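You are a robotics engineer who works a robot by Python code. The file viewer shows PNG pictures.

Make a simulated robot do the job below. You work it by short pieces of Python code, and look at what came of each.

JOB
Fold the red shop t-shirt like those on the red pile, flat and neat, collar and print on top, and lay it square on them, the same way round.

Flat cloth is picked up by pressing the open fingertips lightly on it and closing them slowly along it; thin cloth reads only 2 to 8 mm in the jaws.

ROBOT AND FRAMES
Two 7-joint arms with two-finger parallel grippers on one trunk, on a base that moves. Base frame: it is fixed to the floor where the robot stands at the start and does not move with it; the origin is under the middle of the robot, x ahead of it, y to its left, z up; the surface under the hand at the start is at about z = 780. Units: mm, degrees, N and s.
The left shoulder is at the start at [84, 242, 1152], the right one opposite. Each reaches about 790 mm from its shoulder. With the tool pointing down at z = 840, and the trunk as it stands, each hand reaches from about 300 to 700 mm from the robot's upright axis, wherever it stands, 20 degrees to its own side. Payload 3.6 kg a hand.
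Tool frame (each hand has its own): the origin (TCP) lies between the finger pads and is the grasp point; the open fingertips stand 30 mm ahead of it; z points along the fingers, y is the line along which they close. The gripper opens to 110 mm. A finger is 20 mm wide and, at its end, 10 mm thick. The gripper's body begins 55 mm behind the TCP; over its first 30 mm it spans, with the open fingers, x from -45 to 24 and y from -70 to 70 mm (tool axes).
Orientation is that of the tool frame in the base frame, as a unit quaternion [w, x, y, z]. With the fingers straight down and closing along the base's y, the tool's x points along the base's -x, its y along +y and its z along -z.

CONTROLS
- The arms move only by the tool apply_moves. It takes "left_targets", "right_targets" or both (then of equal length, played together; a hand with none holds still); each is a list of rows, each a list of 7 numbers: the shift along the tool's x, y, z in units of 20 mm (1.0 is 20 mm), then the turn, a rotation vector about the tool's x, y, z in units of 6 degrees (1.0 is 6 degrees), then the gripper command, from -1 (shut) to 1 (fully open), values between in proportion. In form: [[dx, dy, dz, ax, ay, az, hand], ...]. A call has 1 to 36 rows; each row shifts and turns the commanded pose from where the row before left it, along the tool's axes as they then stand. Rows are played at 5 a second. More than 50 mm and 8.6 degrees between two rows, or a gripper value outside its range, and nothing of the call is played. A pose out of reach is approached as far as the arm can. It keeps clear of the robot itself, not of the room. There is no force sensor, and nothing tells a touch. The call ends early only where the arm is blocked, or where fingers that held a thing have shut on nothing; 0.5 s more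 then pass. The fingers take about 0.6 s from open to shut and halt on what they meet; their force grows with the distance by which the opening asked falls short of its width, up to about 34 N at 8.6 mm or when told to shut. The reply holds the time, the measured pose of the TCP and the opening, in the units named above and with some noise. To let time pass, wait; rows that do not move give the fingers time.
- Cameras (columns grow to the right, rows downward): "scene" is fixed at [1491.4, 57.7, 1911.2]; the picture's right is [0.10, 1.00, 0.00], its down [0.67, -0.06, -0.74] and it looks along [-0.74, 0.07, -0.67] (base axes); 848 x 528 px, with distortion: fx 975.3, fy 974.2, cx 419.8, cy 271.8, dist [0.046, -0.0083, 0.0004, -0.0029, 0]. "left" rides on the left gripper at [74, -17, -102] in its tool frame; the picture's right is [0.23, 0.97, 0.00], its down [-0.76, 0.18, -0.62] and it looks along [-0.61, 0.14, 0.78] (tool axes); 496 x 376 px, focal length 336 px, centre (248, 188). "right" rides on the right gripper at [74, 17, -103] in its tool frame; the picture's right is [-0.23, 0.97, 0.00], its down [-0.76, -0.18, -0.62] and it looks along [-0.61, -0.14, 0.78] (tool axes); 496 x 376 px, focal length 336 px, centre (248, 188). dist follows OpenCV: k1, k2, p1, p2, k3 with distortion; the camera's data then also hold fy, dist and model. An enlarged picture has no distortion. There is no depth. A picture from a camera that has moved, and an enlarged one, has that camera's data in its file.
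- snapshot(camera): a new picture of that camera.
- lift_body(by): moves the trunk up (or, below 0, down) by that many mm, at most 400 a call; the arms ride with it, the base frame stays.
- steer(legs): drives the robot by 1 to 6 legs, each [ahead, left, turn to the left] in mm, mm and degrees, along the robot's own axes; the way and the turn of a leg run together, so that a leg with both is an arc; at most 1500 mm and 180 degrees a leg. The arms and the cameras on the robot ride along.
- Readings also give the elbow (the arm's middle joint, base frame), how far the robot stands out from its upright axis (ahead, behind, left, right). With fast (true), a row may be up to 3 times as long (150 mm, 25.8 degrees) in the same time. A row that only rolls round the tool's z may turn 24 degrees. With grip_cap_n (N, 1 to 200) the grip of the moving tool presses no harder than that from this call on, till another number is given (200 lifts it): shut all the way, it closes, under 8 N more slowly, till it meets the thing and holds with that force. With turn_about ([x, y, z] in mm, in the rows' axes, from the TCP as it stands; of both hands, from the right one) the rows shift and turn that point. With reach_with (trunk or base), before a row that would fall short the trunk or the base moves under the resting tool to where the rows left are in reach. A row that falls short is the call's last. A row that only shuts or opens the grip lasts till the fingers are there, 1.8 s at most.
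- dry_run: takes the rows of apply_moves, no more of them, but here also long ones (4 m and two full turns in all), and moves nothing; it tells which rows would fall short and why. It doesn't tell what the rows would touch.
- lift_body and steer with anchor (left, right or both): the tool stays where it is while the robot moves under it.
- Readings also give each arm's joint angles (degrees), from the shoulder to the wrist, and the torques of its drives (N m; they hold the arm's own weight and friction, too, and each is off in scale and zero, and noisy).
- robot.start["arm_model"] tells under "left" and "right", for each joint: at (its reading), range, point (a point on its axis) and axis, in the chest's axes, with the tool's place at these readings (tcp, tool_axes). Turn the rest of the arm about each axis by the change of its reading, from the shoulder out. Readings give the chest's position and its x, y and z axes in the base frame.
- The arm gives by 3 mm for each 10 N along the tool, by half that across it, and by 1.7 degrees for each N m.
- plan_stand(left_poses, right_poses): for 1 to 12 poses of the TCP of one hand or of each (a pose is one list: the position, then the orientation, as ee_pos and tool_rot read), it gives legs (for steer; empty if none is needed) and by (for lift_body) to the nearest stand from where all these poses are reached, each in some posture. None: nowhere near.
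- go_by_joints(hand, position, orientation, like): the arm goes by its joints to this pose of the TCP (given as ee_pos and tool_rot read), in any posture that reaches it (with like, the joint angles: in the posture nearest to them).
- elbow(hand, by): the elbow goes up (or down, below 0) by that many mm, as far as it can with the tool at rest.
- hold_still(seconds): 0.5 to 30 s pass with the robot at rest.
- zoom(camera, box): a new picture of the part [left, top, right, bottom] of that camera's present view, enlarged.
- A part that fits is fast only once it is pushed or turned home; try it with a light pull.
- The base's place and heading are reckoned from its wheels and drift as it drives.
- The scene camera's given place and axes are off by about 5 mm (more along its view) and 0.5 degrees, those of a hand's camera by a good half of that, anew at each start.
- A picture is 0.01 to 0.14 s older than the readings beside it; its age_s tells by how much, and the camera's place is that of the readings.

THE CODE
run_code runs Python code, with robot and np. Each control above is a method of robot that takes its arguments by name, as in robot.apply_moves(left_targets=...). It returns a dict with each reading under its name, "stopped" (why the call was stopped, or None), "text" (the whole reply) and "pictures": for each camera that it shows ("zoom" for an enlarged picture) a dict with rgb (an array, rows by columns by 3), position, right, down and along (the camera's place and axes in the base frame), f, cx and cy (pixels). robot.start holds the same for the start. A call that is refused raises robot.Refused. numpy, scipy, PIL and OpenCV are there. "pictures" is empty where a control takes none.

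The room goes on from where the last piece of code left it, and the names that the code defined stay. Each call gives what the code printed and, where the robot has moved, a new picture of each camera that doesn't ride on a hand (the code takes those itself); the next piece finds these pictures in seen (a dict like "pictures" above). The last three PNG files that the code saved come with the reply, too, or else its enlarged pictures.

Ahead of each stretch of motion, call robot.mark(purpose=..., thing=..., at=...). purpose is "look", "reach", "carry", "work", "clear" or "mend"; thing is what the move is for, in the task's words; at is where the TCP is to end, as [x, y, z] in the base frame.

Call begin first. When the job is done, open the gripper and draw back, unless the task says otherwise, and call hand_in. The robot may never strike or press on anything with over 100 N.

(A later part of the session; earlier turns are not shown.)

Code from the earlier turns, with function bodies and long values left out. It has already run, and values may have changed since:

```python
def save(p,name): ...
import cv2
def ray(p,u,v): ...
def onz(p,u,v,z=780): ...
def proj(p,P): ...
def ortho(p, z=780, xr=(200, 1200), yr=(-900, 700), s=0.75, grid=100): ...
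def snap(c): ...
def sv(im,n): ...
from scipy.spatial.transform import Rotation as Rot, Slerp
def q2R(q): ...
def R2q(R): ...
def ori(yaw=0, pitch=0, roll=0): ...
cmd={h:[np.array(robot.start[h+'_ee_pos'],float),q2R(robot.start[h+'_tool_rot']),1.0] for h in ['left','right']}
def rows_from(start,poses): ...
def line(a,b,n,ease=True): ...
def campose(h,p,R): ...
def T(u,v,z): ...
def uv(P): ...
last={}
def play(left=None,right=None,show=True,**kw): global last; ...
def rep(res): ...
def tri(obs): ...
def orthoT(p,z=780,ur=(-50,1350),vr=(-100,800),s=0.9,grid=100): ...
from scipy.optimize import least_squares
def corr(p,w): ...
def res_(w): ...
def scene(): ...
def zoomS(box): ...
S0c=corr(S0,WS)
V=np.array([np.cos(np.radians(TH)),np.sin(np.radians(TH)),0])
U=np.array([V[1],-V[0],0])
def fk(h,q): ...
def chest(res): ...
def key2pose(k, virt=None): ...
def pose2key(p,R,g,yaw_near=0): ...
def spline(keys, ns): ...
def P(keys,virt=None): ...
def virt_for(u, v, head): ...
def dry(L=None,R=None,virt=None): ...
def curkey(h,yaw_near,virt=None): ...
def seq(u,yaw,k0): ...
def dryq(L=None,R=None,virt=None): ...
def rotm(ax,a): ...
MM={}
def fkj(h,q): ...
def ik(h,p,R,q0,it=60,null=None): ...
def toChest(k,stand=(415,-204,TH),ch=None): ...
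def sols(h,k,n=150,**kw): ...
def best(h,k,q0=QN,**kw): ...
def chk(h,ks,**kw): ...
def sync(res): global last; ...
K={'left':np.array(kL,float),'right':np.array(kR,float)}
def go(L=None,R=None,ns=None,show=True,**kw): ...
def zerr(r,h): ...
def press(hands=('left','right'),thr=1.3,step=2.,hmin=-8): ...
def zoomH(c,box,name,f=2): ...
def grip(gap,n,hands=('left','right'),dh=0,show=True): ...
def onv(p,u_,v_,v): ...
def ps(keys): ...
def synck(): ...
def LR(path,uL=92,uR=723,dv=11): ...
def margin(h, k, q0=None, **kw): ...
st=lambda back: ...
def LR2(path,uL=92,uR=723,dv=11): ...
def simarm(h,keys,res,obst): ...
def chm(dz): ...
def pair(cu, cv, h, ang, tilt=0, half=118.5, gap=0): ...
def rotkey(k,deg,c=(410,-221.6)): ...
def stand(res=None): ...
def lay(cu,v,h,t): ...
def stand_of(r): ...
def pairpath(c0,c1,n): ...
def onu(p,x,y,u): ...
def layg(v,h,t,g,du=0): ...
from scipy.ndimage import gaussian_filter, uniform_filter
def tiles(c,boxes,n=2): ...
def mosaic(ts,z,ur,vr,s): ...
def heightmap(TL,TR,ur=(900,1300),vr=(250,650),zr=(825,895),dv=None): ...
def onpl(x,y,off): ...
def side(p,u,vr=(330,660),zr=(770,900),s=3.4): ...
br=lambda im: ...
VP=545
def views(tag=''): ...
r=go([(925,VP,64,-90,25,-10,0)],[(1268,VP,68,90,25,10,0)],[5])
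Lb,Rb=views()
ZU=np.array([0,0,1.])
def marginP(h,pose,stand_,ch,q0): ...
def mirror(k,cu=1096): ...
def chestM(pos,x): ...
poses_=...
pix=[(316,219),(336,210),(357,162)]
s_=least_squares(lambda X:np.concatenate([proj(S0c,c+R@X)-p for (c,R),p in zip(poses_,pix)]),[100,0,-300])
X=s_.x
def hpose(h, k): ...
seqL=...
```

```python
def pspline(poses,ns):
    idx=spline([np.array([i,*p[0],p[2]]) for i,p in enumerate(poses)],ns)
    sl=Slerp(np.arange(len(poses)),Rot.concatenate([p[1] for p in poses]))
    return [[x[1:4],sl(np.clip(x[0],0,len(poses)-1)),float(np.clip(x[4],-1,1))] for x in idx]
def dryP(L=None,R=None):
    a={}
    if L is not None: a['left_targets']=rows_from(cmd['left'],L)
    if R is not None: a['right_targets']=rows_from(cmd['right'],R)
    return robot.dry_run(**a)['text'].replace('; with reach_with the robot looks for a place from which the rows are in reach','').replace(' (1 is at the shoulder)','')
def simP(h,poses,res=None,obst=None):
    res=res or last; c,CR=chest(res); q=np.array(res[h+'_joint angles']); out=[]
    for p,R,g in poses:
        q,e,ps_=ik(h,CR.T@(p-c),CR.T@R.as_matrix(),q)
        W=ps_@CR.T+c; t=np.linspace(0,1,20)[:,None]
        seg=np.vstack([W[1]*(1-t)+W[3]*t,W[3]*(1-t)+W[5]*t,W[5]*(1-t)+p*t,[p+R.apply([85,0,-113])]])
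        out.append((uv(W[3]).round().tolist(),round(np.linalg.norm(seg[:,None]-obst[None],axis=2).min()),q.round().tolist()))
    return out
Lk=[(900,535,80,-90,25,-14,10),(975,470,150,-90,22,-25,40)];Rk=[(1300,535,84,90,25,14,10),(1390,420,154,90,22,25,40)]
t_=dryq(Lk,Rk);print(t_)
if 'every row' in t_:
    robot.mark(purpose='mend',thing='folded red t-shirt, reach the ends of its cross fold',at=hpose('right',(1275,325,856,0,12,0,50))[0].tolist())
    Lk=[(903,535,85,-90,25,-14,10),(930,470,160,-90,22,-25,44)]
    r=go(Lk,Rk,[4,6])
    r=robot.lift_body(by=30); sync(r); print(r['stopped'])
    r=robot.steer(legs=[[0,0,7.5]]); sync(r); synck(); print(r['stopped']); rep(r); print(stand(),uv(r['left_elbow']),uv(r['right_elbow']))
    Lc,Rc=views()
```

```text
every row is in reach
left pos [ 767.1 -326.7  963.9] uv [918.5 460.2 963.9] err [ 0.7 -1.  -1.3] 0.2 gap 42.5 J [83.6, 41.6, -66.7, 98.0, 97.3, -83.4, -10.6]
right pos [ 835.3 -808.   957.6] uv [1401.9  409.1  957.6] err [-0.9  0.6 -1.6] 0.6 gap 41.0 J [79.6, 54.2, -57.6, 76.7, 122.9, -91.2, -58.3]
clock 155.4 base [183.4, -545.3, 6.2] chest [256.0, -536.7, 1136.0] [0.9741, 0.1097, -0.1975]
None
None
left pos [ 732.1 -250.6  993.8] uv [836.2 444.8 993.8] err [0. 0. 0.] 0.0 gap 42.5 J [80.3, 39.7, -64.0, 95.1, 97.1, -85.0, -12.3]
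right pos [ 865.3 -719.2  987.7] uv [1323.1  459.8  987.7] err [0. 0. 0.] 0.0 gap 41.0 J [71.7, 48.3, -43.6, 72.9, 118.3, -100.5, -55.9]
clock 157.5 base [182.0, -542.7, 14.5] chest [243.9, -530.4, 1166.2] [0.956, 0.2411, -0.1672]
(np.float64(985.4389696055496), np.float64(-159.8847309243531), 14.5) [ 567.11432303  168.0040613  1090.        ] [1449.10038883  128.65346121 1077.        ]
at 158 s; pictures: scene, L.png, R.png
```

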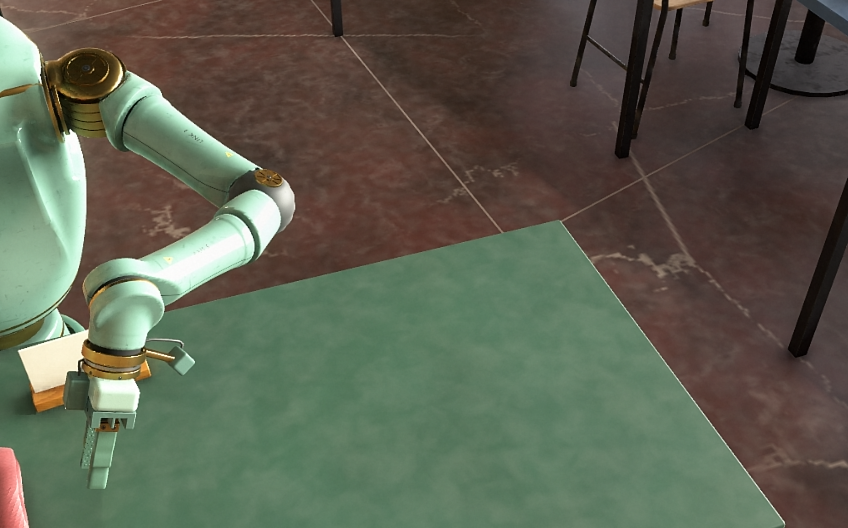

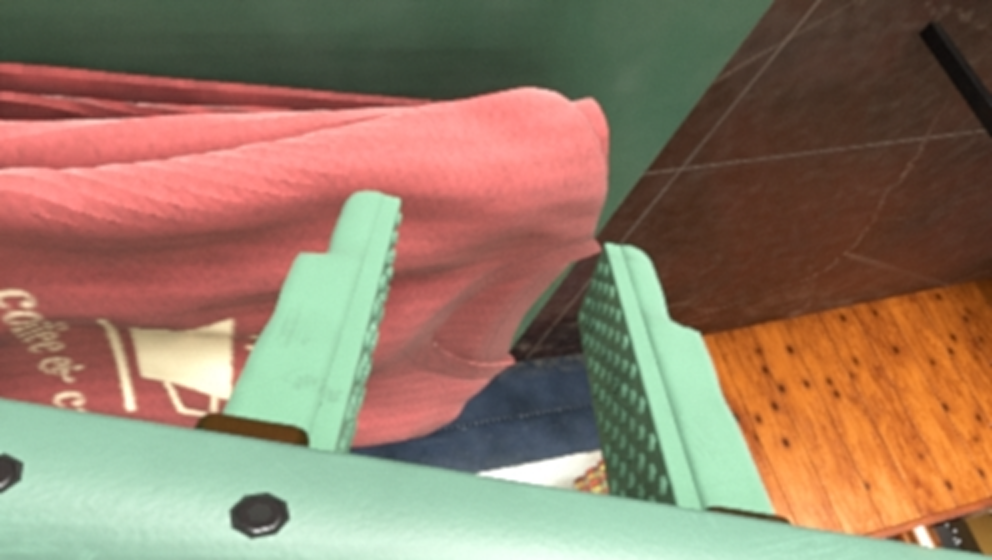

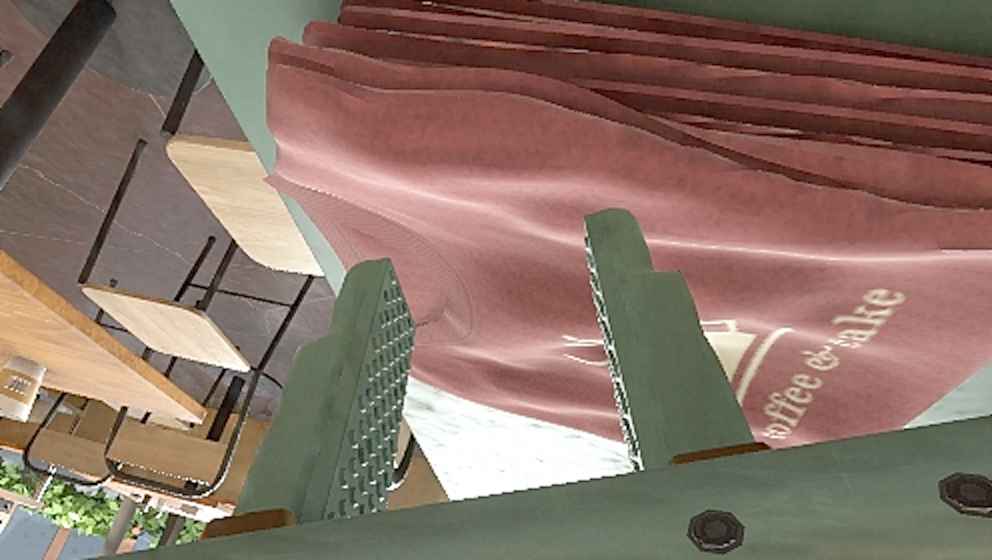

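```python
HK={'left':np.array([905,325,866,0,20,0,50.]),'right':np.array([1292,325,868,0,20,0,50.])}
midL=hpose('left',(880,385,915,15,42,40,48));midR=hpose('right',(1310,390,912,15,42,40,48))
PL=pspline([cmd['left'],midL,hpose('left',HK['left'])],[9,10]);PR=pspline([cmd['right'],midR,hpose('right',HK['right'])],[9,10])
print(max(np.linalg.norm(r_[3:6])*6 for r_ in rows_from(cmd['left'],PL)+rows_from(cmd['right'],PR)))
t_=dryP(PL,PR);print(t_)
card3=np.array([T(929-160*t,127-15*t,z) for t in np.linspace(0,1,17) for z in (890,850,810)])
oL=simP('left',PL+[hpose('left',(1030,325,850,0,14,0,50)),hpose('left',(1030,285,856,0,10,30,0))],obst=card3)
oR=simP('right',PR+[hpose('right',(1162,325,850,0,14,0,50)),hpose('right',(1162,285,856,0,10,30,0))],obst=card3)
for o in oL[::4]+oL[-3:]: print(o)
for o in oR[::4]+oR[-3:]: print(o)
```

```text
11.151292725023016
every row is in reach
([567.0, 168.0, 1090.0], 267, [80.0, 40.0, -64.0, 95.0, 98.0, -85.0, -11.0])
([556.0, 155.0, 1076.0], 259, [76.0, 42.0, -64.0, 99.0, 106.0, -79.0, 14.0])
([538.0, 126.0, 1050.0], 186, [67.0, 47.0, -62.0, 104.0, 109.0, -64.0, 37.0])
([536.0, 109.0, 1027.0], 158, [60.0, 47.0, -60.0, 101.0, 123.0, -60.0, 34.0])
([540.0, 92.0, 1001.0], 139, [52.0, 46.0, -57.0, 96.0, 137.0, -60.0, 30.0])
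([619.0, 69.0, 918.0], 84, [37.0, 28.0, -51.0, 94.0, 127.0, -52.0, -5.0])
([542.0, 90.0, 996.0], 137, [51.0, 45.0, -57.0, 95.0, 140.0, -61.0, 30.0])
([622.0, 119.0, 954.0], 118, [50.0, 28.0, -60.0, 89.0, 131.0, -50.0, 28.0])
([619.0, 69.0, 918.0], 84, [37.0, 28.0, -51.0, 94.0, 127.0, -52.0, -5.0])
([1450.0, 128.0, 1077.0], 455, [72.0, 48.0, -44.0, 73.0, 119.0, -101.0, -54.0])
([1477.0, 95.0, 1076.0], 455, [67.0, 56.0, -47.0, 80.0, 130.0, -96.0, -22.0])
([1503.0, 50.0, 1077.0], 455, [58.0, 65.0, -49.0, 87.0, 140.0, -81.0, 6.0])
([1503.0, 44.0, 1067.0], 440, [54.0, 65.0, -51.0, 82.0, 156.0, -86.0, 11.0])
([1496.0, 45.0, 1051.0], 430, [51.0, 63.0, -53.0, 75.0, 170.0, -93.0, 17.0])
([1469.0, 21.0, 986.0], 304, [33.0, 54.0, -44.0, 89.0, 163.0, -76.0, -20.0])
([1494.0, 46.0, 1048.0], 430, [51.0, 62.0, -53.0, 74.0, 172.0, -95.0, 18.0])
([1463.0, 62.0, 1007.0], 323, [47.0, 53.0, -54.0, 84.0, 163.0, -74.0, 14.0])
([1469.0, 21.0, 986.0], 304, [33.0, 54.0, -44.0, 89.0, 163.0, -76.0, -20.0])
at 158 s; pictures: scene
```

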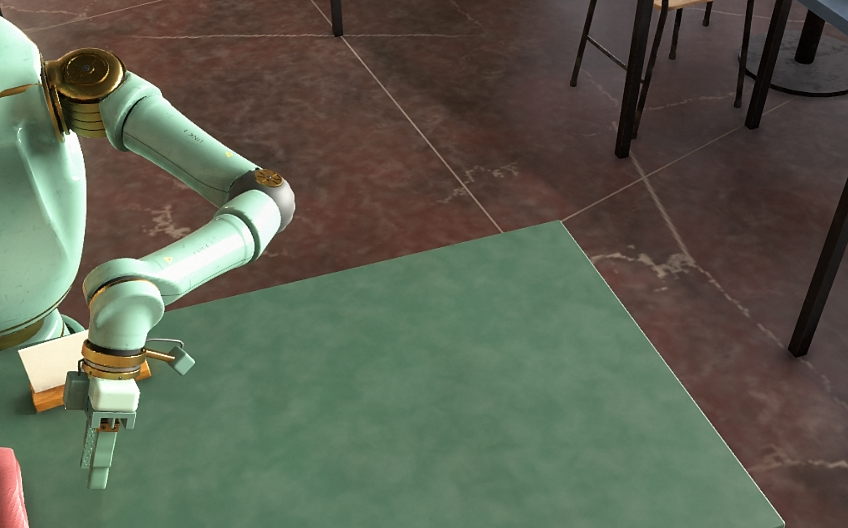

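```python
PL=pspline([cmd['left'],midL,hpose('left',HK['left'])],[15,11]);PR=pspline([cmd['right'],midR,hpose('right',HK['right'])],[15,11])
mx=max(np.linalg.norm(r_[3:6])*6 for r_ in rows_from(cmd['left'],PL)+rows_from(cmd['right'],PR));print(mx)
if mx<8.5:
    r=play(left=PL,right=PR); print(uv(r['left_elbow']),uv(r['right_elbow']))
    Ld,Rd=views()
    sv(np.vstack([side(Ld,955,vr=(240,570)),br(side(Rd,1240,vr=(240,570)))]),'s.png')
```

```text
7.088976417727869
left pos [ 627.8 -329.5  904.6] uv [887.3 324.4 904.6] err [-0.5 -0.3  0.1] 0.2 gap 48.4 J [50.6, 45.3, -56.3, 95.2, 139.9, -60.6, 30.0]
right pos [ 731.3 -738.9  907. ] uv [1309.5  325.1  907. ] err [-0.   0.4  0.5] 0.3 gap 50.0 J [40.6, 56.8, -34.2, 74.2, 164.2, -101.2, 26.8]
clock 163.1 base [182.0, -542.6, 14.4] chest [243.6, -529.9, 1166.4] [0.9562, 0.2406, -0.1669]
[541.24603427  90.05759482 995.2       ] [1482.03299972   38.10246375 1017.        ]
at 163 s; pictures: scene, L.png, R.png, s.png
```

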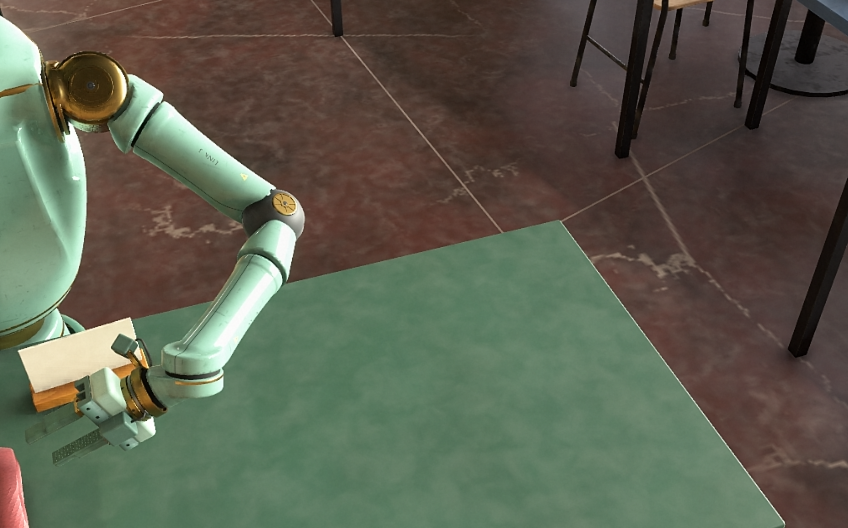

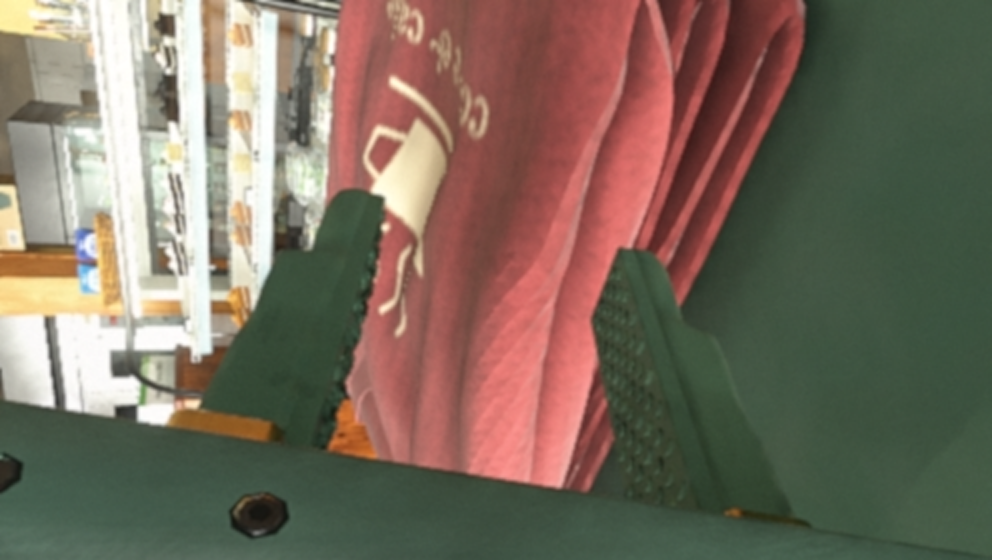

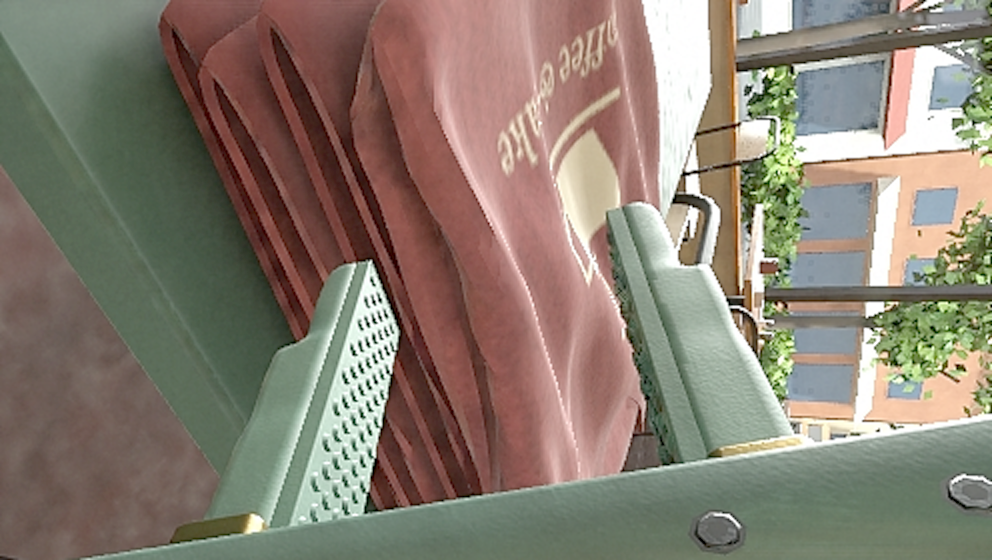

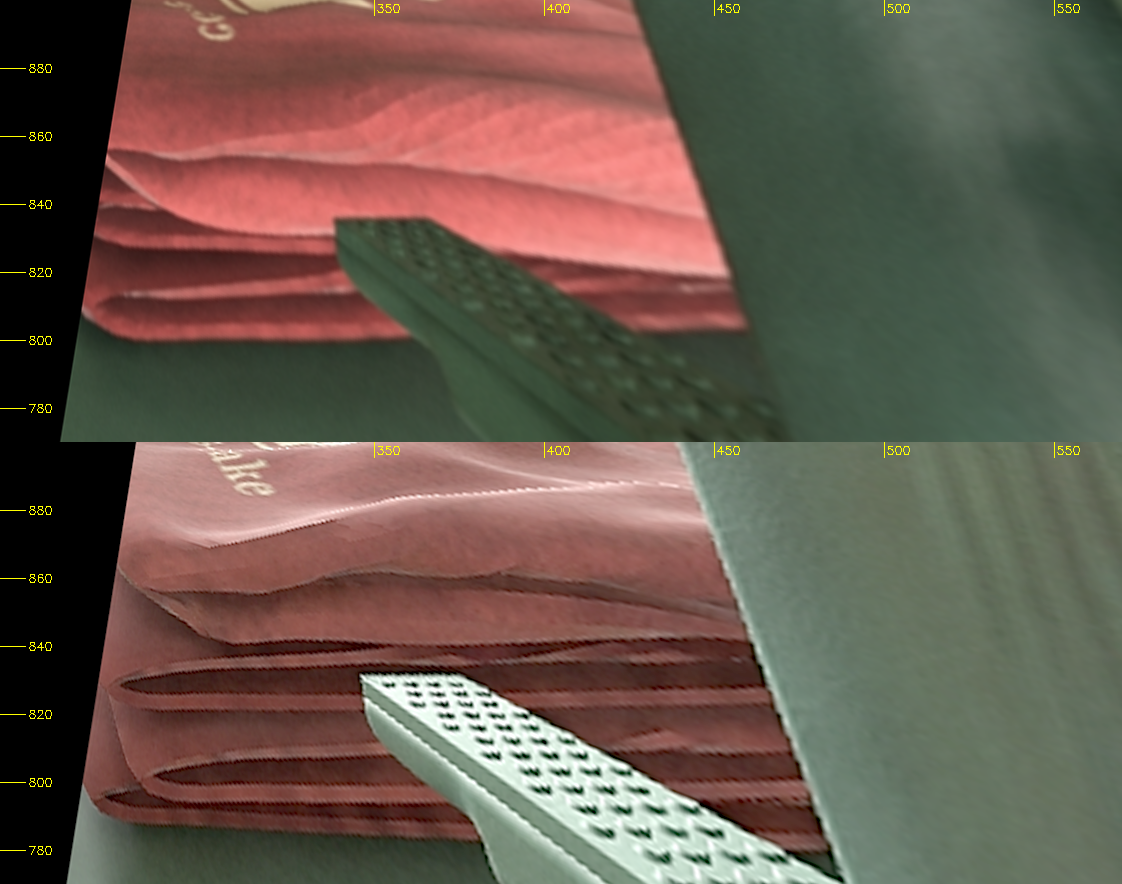

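```python
def hgo(L=None,R=None,ns=None,show=True,check=True):
    a={}
    for h,ks in (('left',L),('right',R)):
        if ks is not None: a[h]=[hpose(h,k) for k in spline([HK[h]]+[np.array(k,float) for k in ks],ns)]
    if check and max(len(v) for v in a.values())<=36:
        t_=dryP(a.get('left'),a.get('right'))
        if 'every row' not in t_: print(t_); return None
    for h,ks in (('left',L),('right',R)):
        if ks is not None: HK[h]=np.array(ks[-1],float)
    r=play(show=show,**a)
    if show: print('elbows',uv(r['left_elbow']).round(),uv(r['right_elbow']).round(),'wrist torques',r['left_joint torques'][4:],r['right_joint torques'][4:])
    return r
r=hgo([(933,330,856,0,20,0,50)],[(1262,330,861,0,20,0,50)],[4])
Le,Re=views()
def notch(p,u,vs=(300,315,330,345),zr=(835,875)):
    zs=np.arange(zr[0],zr[1],.25); out=[]
    g=gaussian_filter(np.asarray(p['rgb'],float)[...,0],.6)
    from scipy.ndimage import map_coordinates
    for v in vs:
        q=proj(p,np.array([T(u,v,z) for z in zs])); out.append(map_coordinates(g,[q[:,1],q[:,0]],order=1))
    return zs,np.array(out)
ims=[]
for u in (950,962): ims.append(np.hstack([side(Ld,u,vr=(250,410),zr=(820,890),s=3.4),side(Le,u,vr=(250,410),zr=(820,890),s=3.4)]))
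for u in (1242,1230): ims.append(br(np.hstack([side(Rd,u,vr=(250,410),zr=(820,890),s=3.4),side(Re,u,vr=(250,410),zr=(820,890),s=3.4)])))
sv(np.vstack(ims),'s.png')
print(uv(Ld['position']).round(),uv(Le['position']).round(),uv(Rd['position']).round(),uv(Re['position']).round())
```

```text
left pos [ 640.1 -355.2  894.6] uv [915.2 330.1 894.6] err [ 0.1 -0.1  0.1] 0.2 gap 48.4 J [51.4, 40.9, -58.0, 92.9, 136.4, -58.5, 30.6]
right pos [ 728.6 -708.6  899.9] uv [1279.5  329.8  899.9] err [-0.3  0.4  0.4] 0.3 gap 50.0 J [37.8, 52.0, -29.1, 77.0, 157.4, -99.4, 30.0]
clock 164.3 base [182.0, -542.6, 14.4] chest [243.7, -529.9, 1166.3] [0.9561, 0.2406, -0.1671]
elbows [561. 102. 986.] [1466.   41.  996.] wrist torques [0.86, 0.64, -0.04] [0.74, 0.58, 0.08]
[797. 251. 956.] [825. 256. 946.] [1401.  251.  958.] [1371.  255.  951.]
at 164 s; pictures: scene, L.png, R.png, s.png
```

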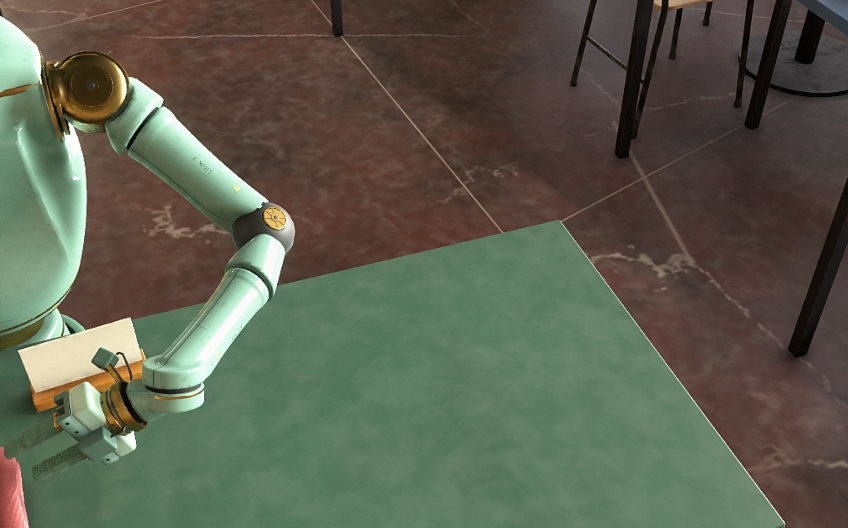

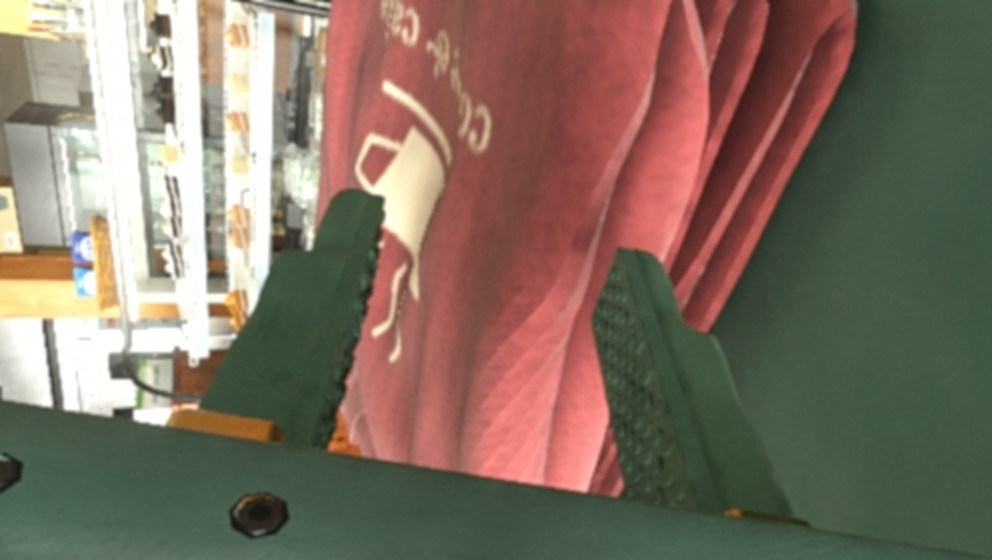

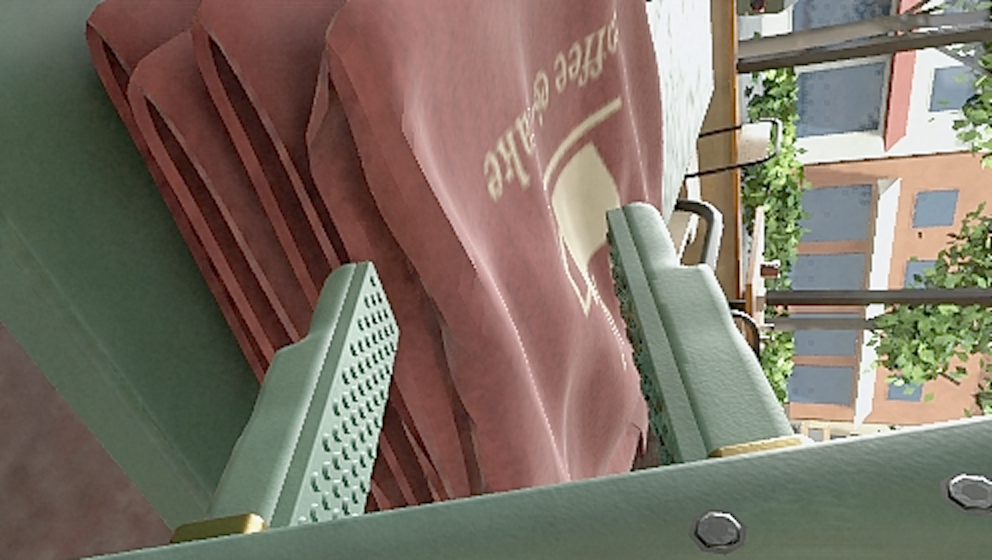

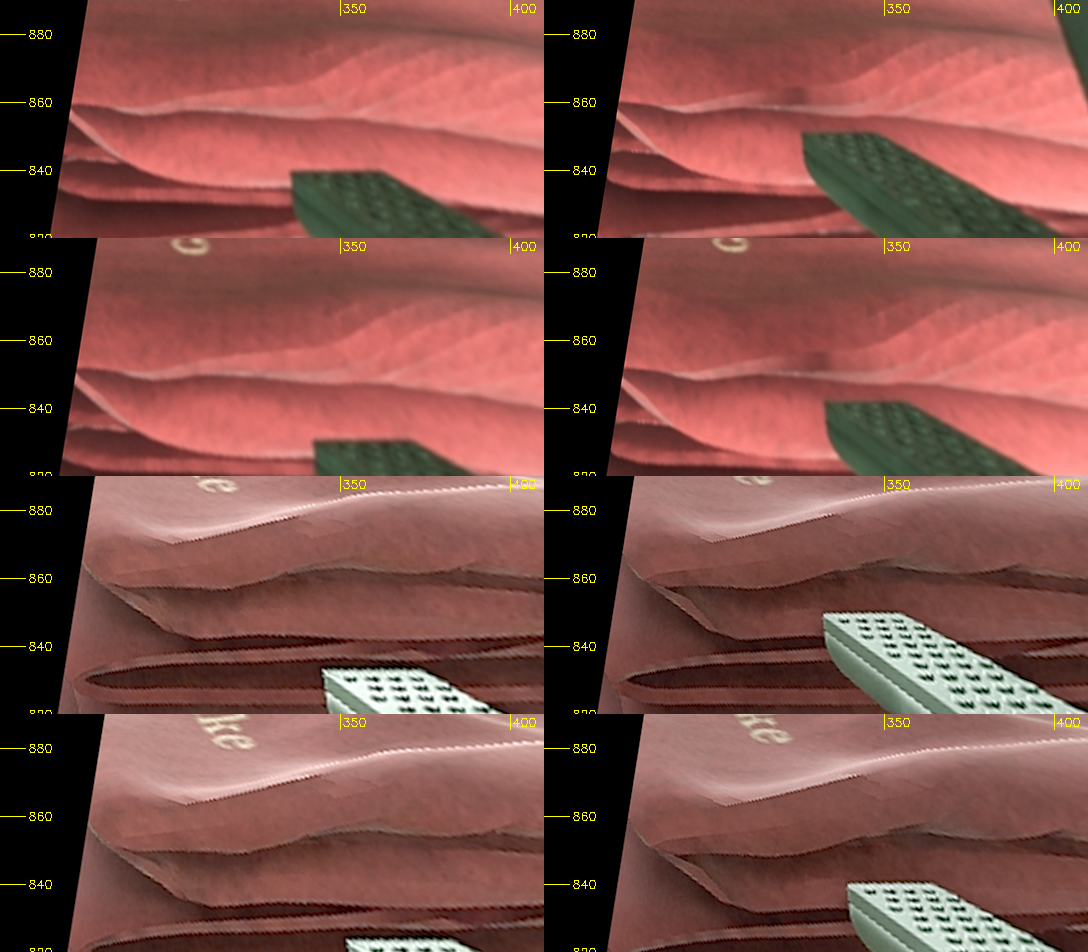

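```python
robot.mark(purpose='mend',thing='folded red t-shirt, fingers into the cross fold',at=hpose('right',(1165,325,855,0,10,0,50))[0].tolist())
r=hgo([(945,330,856,0,20,0,50),(955,330,850,0,20,0,50),(982,330,849,0,17,0,50)],[(1250,332,861,0,20,0,50),(1240,332,855,0,20,0,50),(1214,332,854,0,17,0,50)],[4,3,7])
Lf,Rf=views()
```

```text
left pos [ 651.3 -400.7  886.7] uv [962.  329.9 886.7] err [-0.1  0.   0.2] 0.3 gap 48.2 J [50.4, 34.2, -58.8, 90.6, 132.8, -54.3, 29.9]
right pos [ 719.2 -664.2  892.2] uv [1234.1  331.5  892.2] err [-0.4 -0.3  0.7] 0.2 gap 50.0 J [36.6, 47.4, -29.6, 79.7, 153.8, -93.9, 29.6]
clock 167.5 base [182.0, -542.6, 14.4] chest [243.7, -529.9, 1166.3] [0.9561, 0.2406, -0.167]
elbows [591. 111. 967.] [1450.   45.  977.] wrist torques [0.75, 0.32, -0.05] [0.73, 0.53, 0.1]
at 167 s; pictures: scene, L.png, R.png
```

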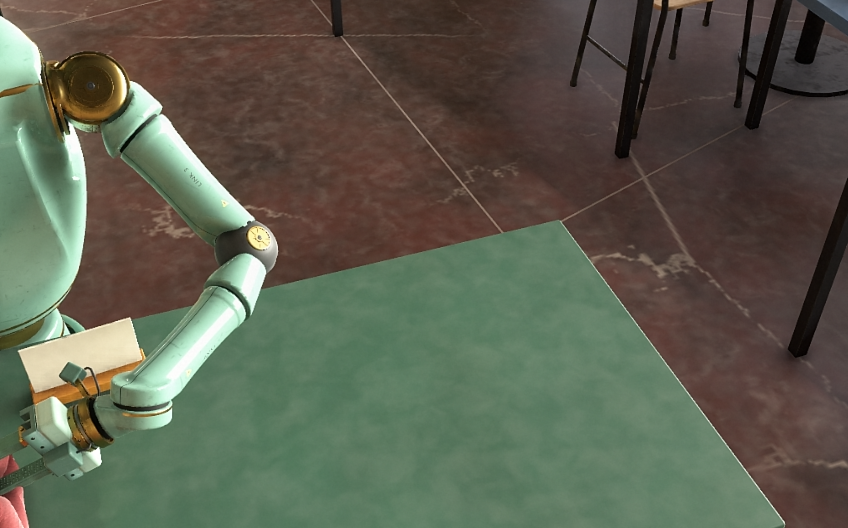

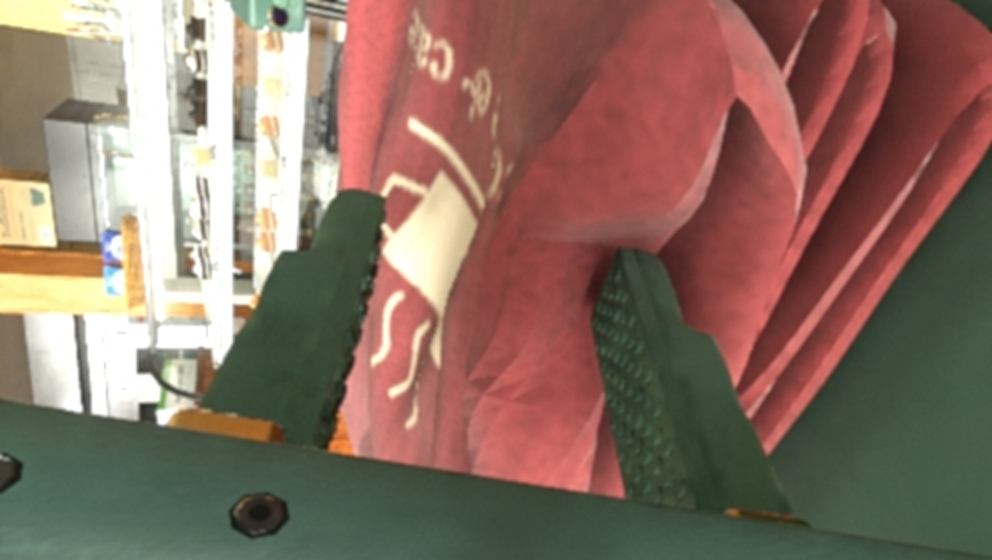

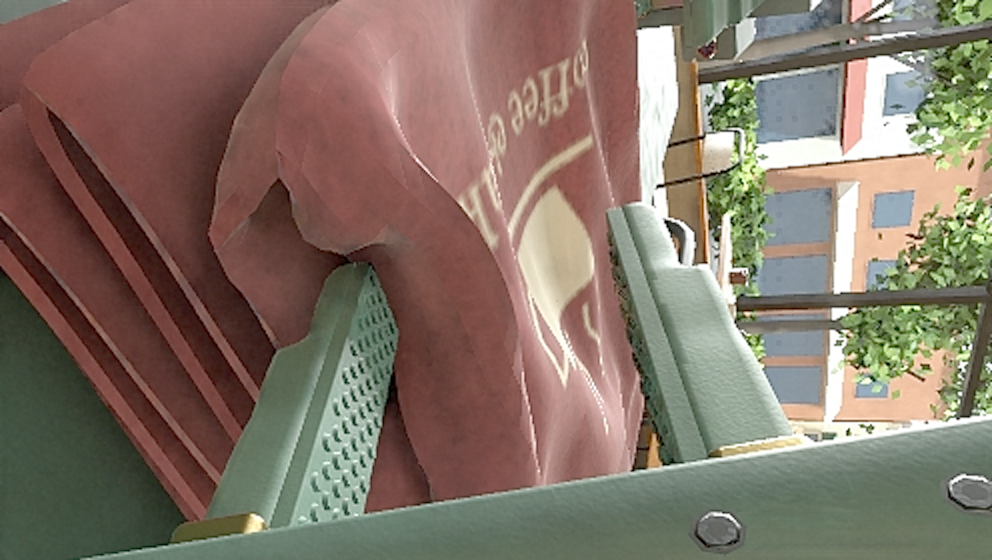

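```python
r=hgo([(979,330,846,0,9,0,50),(980,309,846,0,8,0,50),(995,307,847,0,8,0,50)],[(1217,332,851,0,9,0,50),(1216,311,851,0,8,0,50),(1201,309,852,0,8,0,50)],[4,5,5])
Lg,Rg=views()
```

```text
left pos [ 630.5 -412.1  883.3] uv [968.  306.9 883.3] err [-0.4  1.4  2.4] 0.2 gap 50.4 J [41.7, 32.6, -53.0, 91.5, 138.9, -54.6, 20.1]
right pos [ 694.8 -662.5  886.2] uv [1226.6  308.3  886.2] err [-0.7 -0.2  0.3] 0.2 gap 49.7 J [27.1, 42.2, -18.9, 80.9, 156.9, -98.5, 29.1]
clock 170.7 base [182.0, -542.6, 14.4] chest [243.4, -529.8, 1166.1] [0.9562, 0.2405, -0.1667]
elbows [598.  83. 939.] [1432.   20.  945.] wrist torques [0.33, -0.05, -0.03] [0.48, 0.25, 0.07]
at 171 s; pictures: scene, L.png, R.png
```

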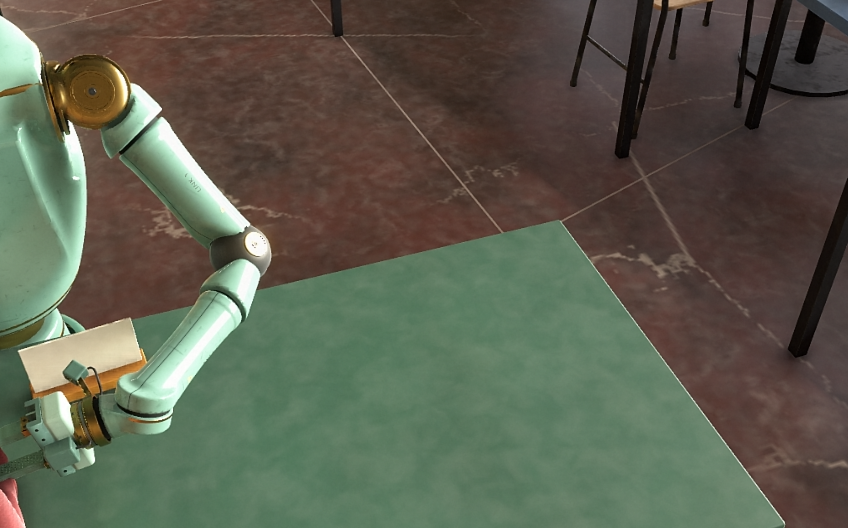

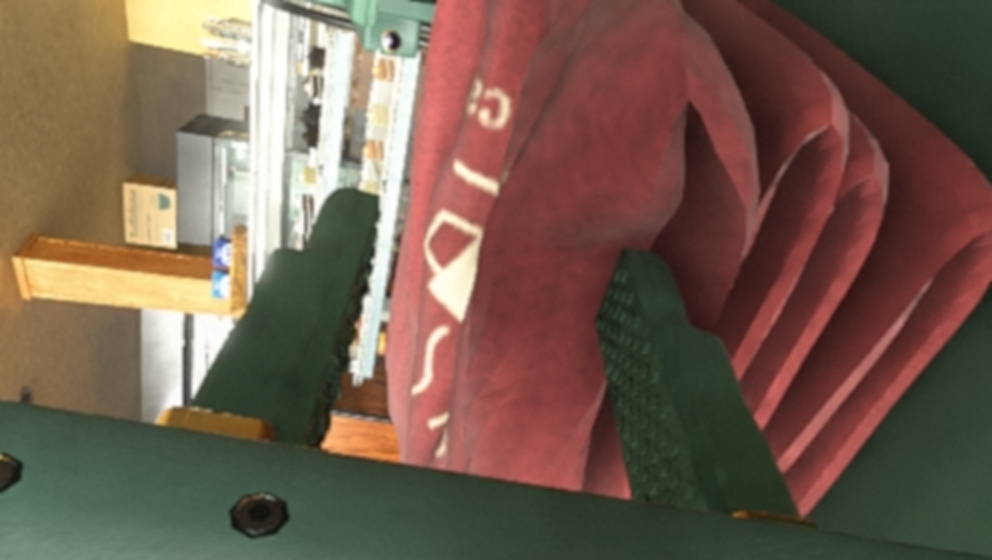

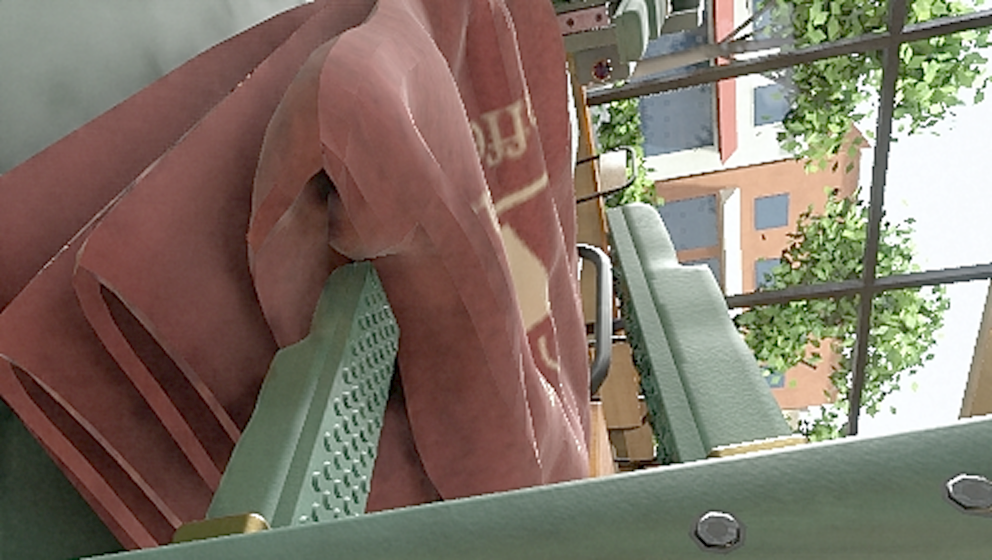

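```python
r=hgo([(980,318,847,0,9,0,50),(968,331,848,0,14,0,50),(950,331,853,0,18,0,50),(925,335,880,0,24,0,50)],[(1216,320,851,0,9,0,50),(1228,333,852,0,14,0,50),(1246,333,857,0,18,0,50),(1272,335,884,0,24,0,50)],[4,4,3,5])
Lh,Rh=views()
```

```text
left pos [ 643.7 -349.2  919.7] uv [910.2 335.  919.7] err [ 0.2 -0.4  0.1] 0.3 gap 50.9 J [56.9, 43.1, -60.3, 96.3, 133.2, -58.8, 38.9]
right pos [ 735.1 -713.9  924.5] uv [1286.2  334.8  924.5] err [-0.4  0.9  0.9] 0.1 gap 50.0 J [38.6, 51.4, -23.4, 79.7, 153.5, -104.0, 38.9]
clock 174.2 base [182.0, -542.6, 14.4] chest [243.8, -529.8, 1166.0] [0.9561, 0.2406, -0.1671]
elbows [ 552.  112. 1007.] [1466.   44.  998.] wrist torques [0.98, 0.55, -0.12] [0.81, 0.65, 0.07]
at 174 s; pictures: scene, L.png, R.png
```

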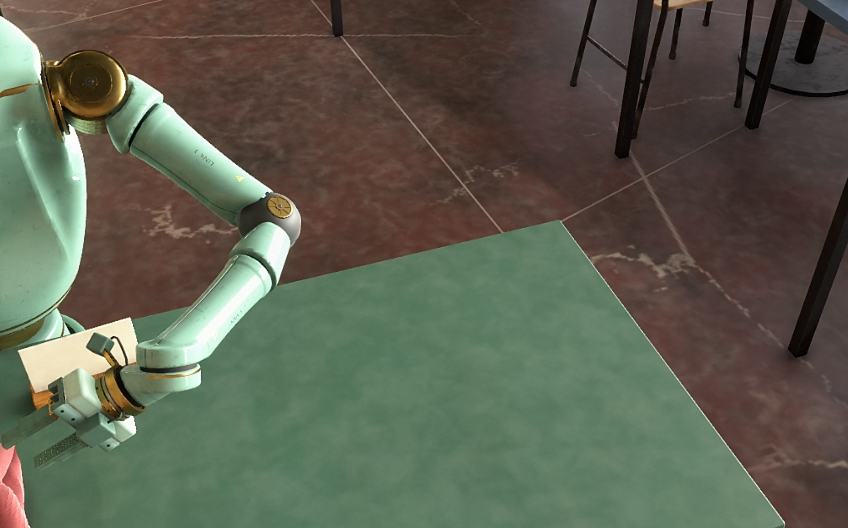

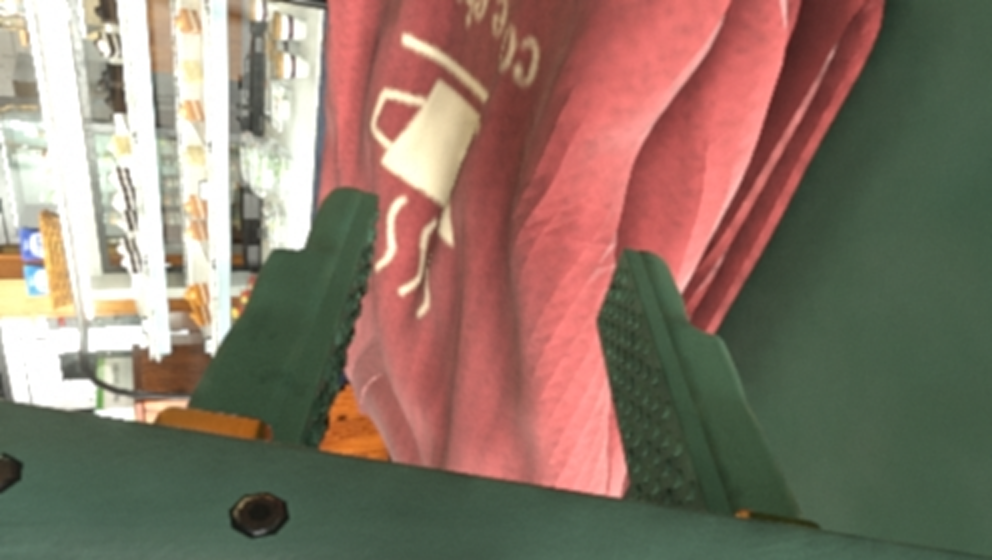

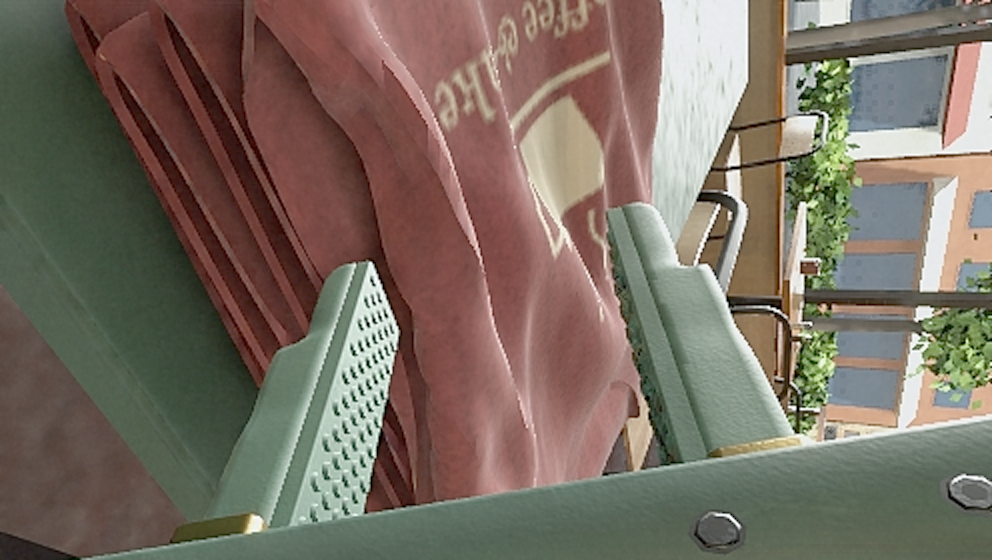

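```python
s=scene(); save(s,'S.png')
a=snap('left');b=snap('right')
sv(np.hstack([cv2.resize(np.asarray(a['rgb']),None,fx=1.6,fy=1.6,interpolation=cv2.INTER_CUBIC),br(cv2.resize(np.asarray(b['rgb']),None,fx=1.6,fy=1.6,interpolation=cv2.INTER_CUBIC))]),'LR.png')
for uu,vv in [(900,250),(900,650),(1300,250),(1300,650)]:
    print(uu,vv,proj(s,T(uu,vv,850)))
rep(last)
```

```text
900 250 [ 58.26898224 419.68144534]
900 650 [ 82.77360622 686.45257732]
1300 250 [-275.05101346  503.7480728 ]
1300 650 [-348.48944965  829.82380435]
left pos [ 643.7 -349.2  919.7] uv [910.2 335.  919.7] err [ 0.2 -0.4  0.1] 0.3 gap 50.9 J [56.9, 43.1, -60.3, 96.3, 133.2, -58.8, 38.9]
right pos [ 735.1 -713.9  924.5] uv [1286.2  334.8  924.5] err [-0.4  0.9  0.9] 0.1 gap 50.0 J [38.6, 51.4, -23.4, 79.7, 153.5, -104.0, 38.9]
clock 174.2 base [182.0, -542.6, 14.4] chest [243.8, -529.8, 1166.0] [0.9561, 0.2406, -0.1671]
at 174 s; pictures: S.png, LR.png
```

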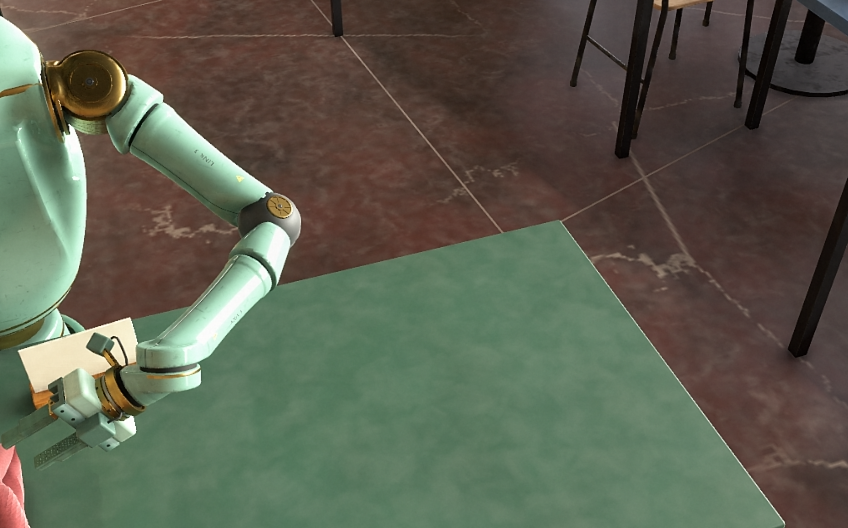

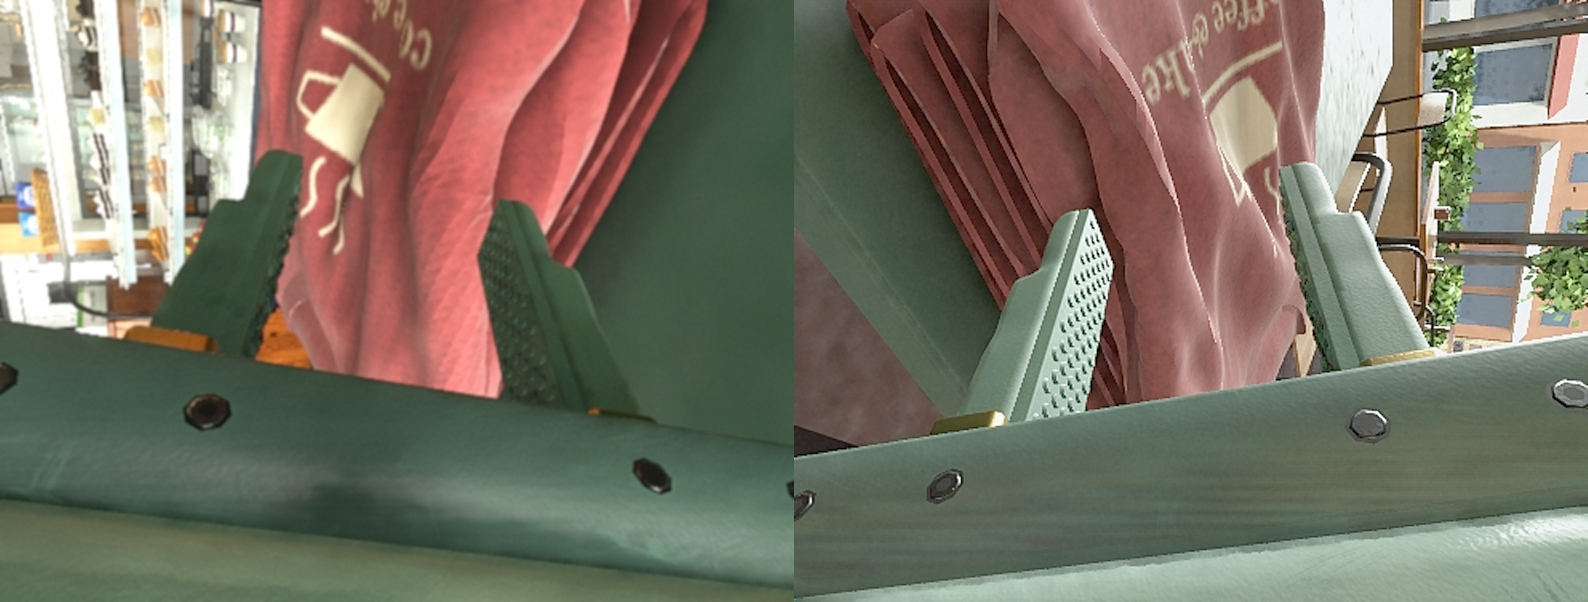

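```python
tl=np.array((945,420,370,-90,2,0,110.)); tr=np.array((1261,420,374,90,2,0,110.))
pl=pspline([cmd['left'], hpose('left',(880,385,915,15,42,40,48)), key2pose(tl)],[11,15])
pr=pspline([cmd['right'], hpose('right',(1310,390,912,15,42,40,48)), key2pose(tr)],[11,15])
print(dryP(pl,pr))
for h,pp in (('left',pl),('right',pr)):
    rr=np.array(rows_from(cmd[h],pp)); print(h,np.linalg.norm(rr[:,:3],axis=1).max()*20,np.linalg.norm(rr[:,3:6],axis=1).max()*6)
    print([uv(p[0]).round().tolist() for p in pp[::3]])
```

```text
every row is in reach
left 25.55466571572524 6.836177857486499
[[909.0, 335.0, 920.0], [895.0, 342.0, 922.0], [882.0, 352.0, 931.0], [877.0, 361.0, 945.0], [880.0, 371.0, 965.0], [888.0, 382.0, 1002.0], [902.0, 394.0, 1054.0], [923.0, 407.0, 1119.0], [943.0, 418.0, 1176.0]]
right 26.10130438457743 6.8361778574865
[[1288.0, 336.0, 924.0], [1298.0, 344.0, 926.0], [1307.0, 355.0, 933.0], [1311.0, 366.0, 943.0], [1312.0, 376.0, 960.0], [1307.0, 387.0, 997.0], [1296.0, 398.0, 1052.0], [1279.0, 409.0, 1120.0], [1262.0, 418.0, 1180.0]]
at 174 s; pictures: scene
```

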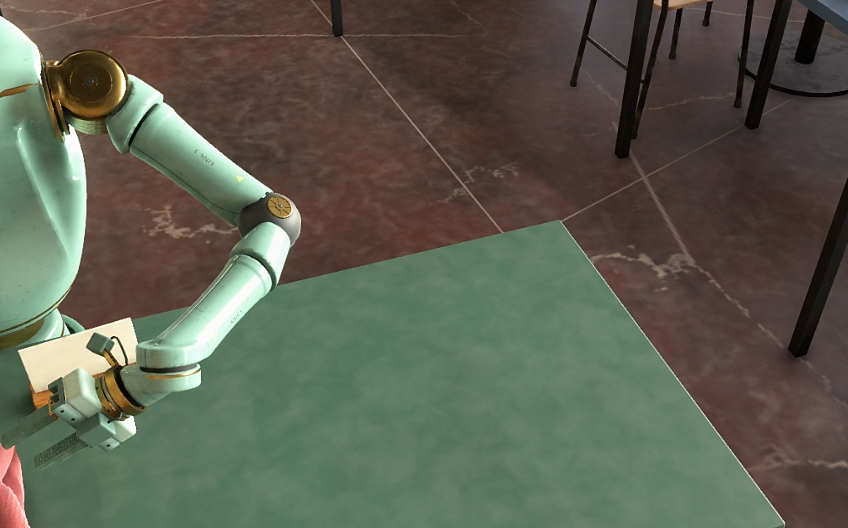

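```python
robot.mark(purpose='clear',thing='red shop t-shirt',at=key2pose(tl)[0].round().tolist())
r=play(left=pl,right=pr); K['left']=tl.copy();K['right']=tr.copy()
a=snap('left');b=snap('right')
sv(orthoT(a,z=858,ur=(860,1340),vr=(200,700),s=1.6,grid=50),'oL.png')
sv(br(orthoT(b,z=858,ur=(860,1340),vr=(200,700),s=1.6,grid=50)),'oR.png')
sv(np.hstack([cv2.resize(np.asarray(a['rgb']),None,fx=1.6,fy=1.6,interpolation=cv2.INTER_CUBIC),br(cv2.resize(np.asarray(b['rgb']),None,fx=1.6,fy=1.6,interpolation=cv2.INTER_CUBIC))]),'LR.png')
```

```text
left pos [ 734.3 -363.  1180.4] uv [ 945.7  419.6 1180.4] err [ 0.8 -0.5  0.4] 0.3 gap 108.9 J [118.5, 2.9, -80.2, 49.6, 150.7, -140.1, 13.3]
right pos [ 809.8 -668.1 1184.9] uv [1260.   418.5 1184.9] err [-0.7  0.8  0.9] 0.1 gap 109.1 J [120.2, 35.0, -84.3, 66.4, 155.1, -144.1, 0.8]
clock 180.5 base [182.0, -542.6, 14.4] chest [244.0, -529.8, 1165.2] [0.956, 0.2405, -0.168]
at 181 s; pictures: scene, oL.png, oR.png, LR.png
```

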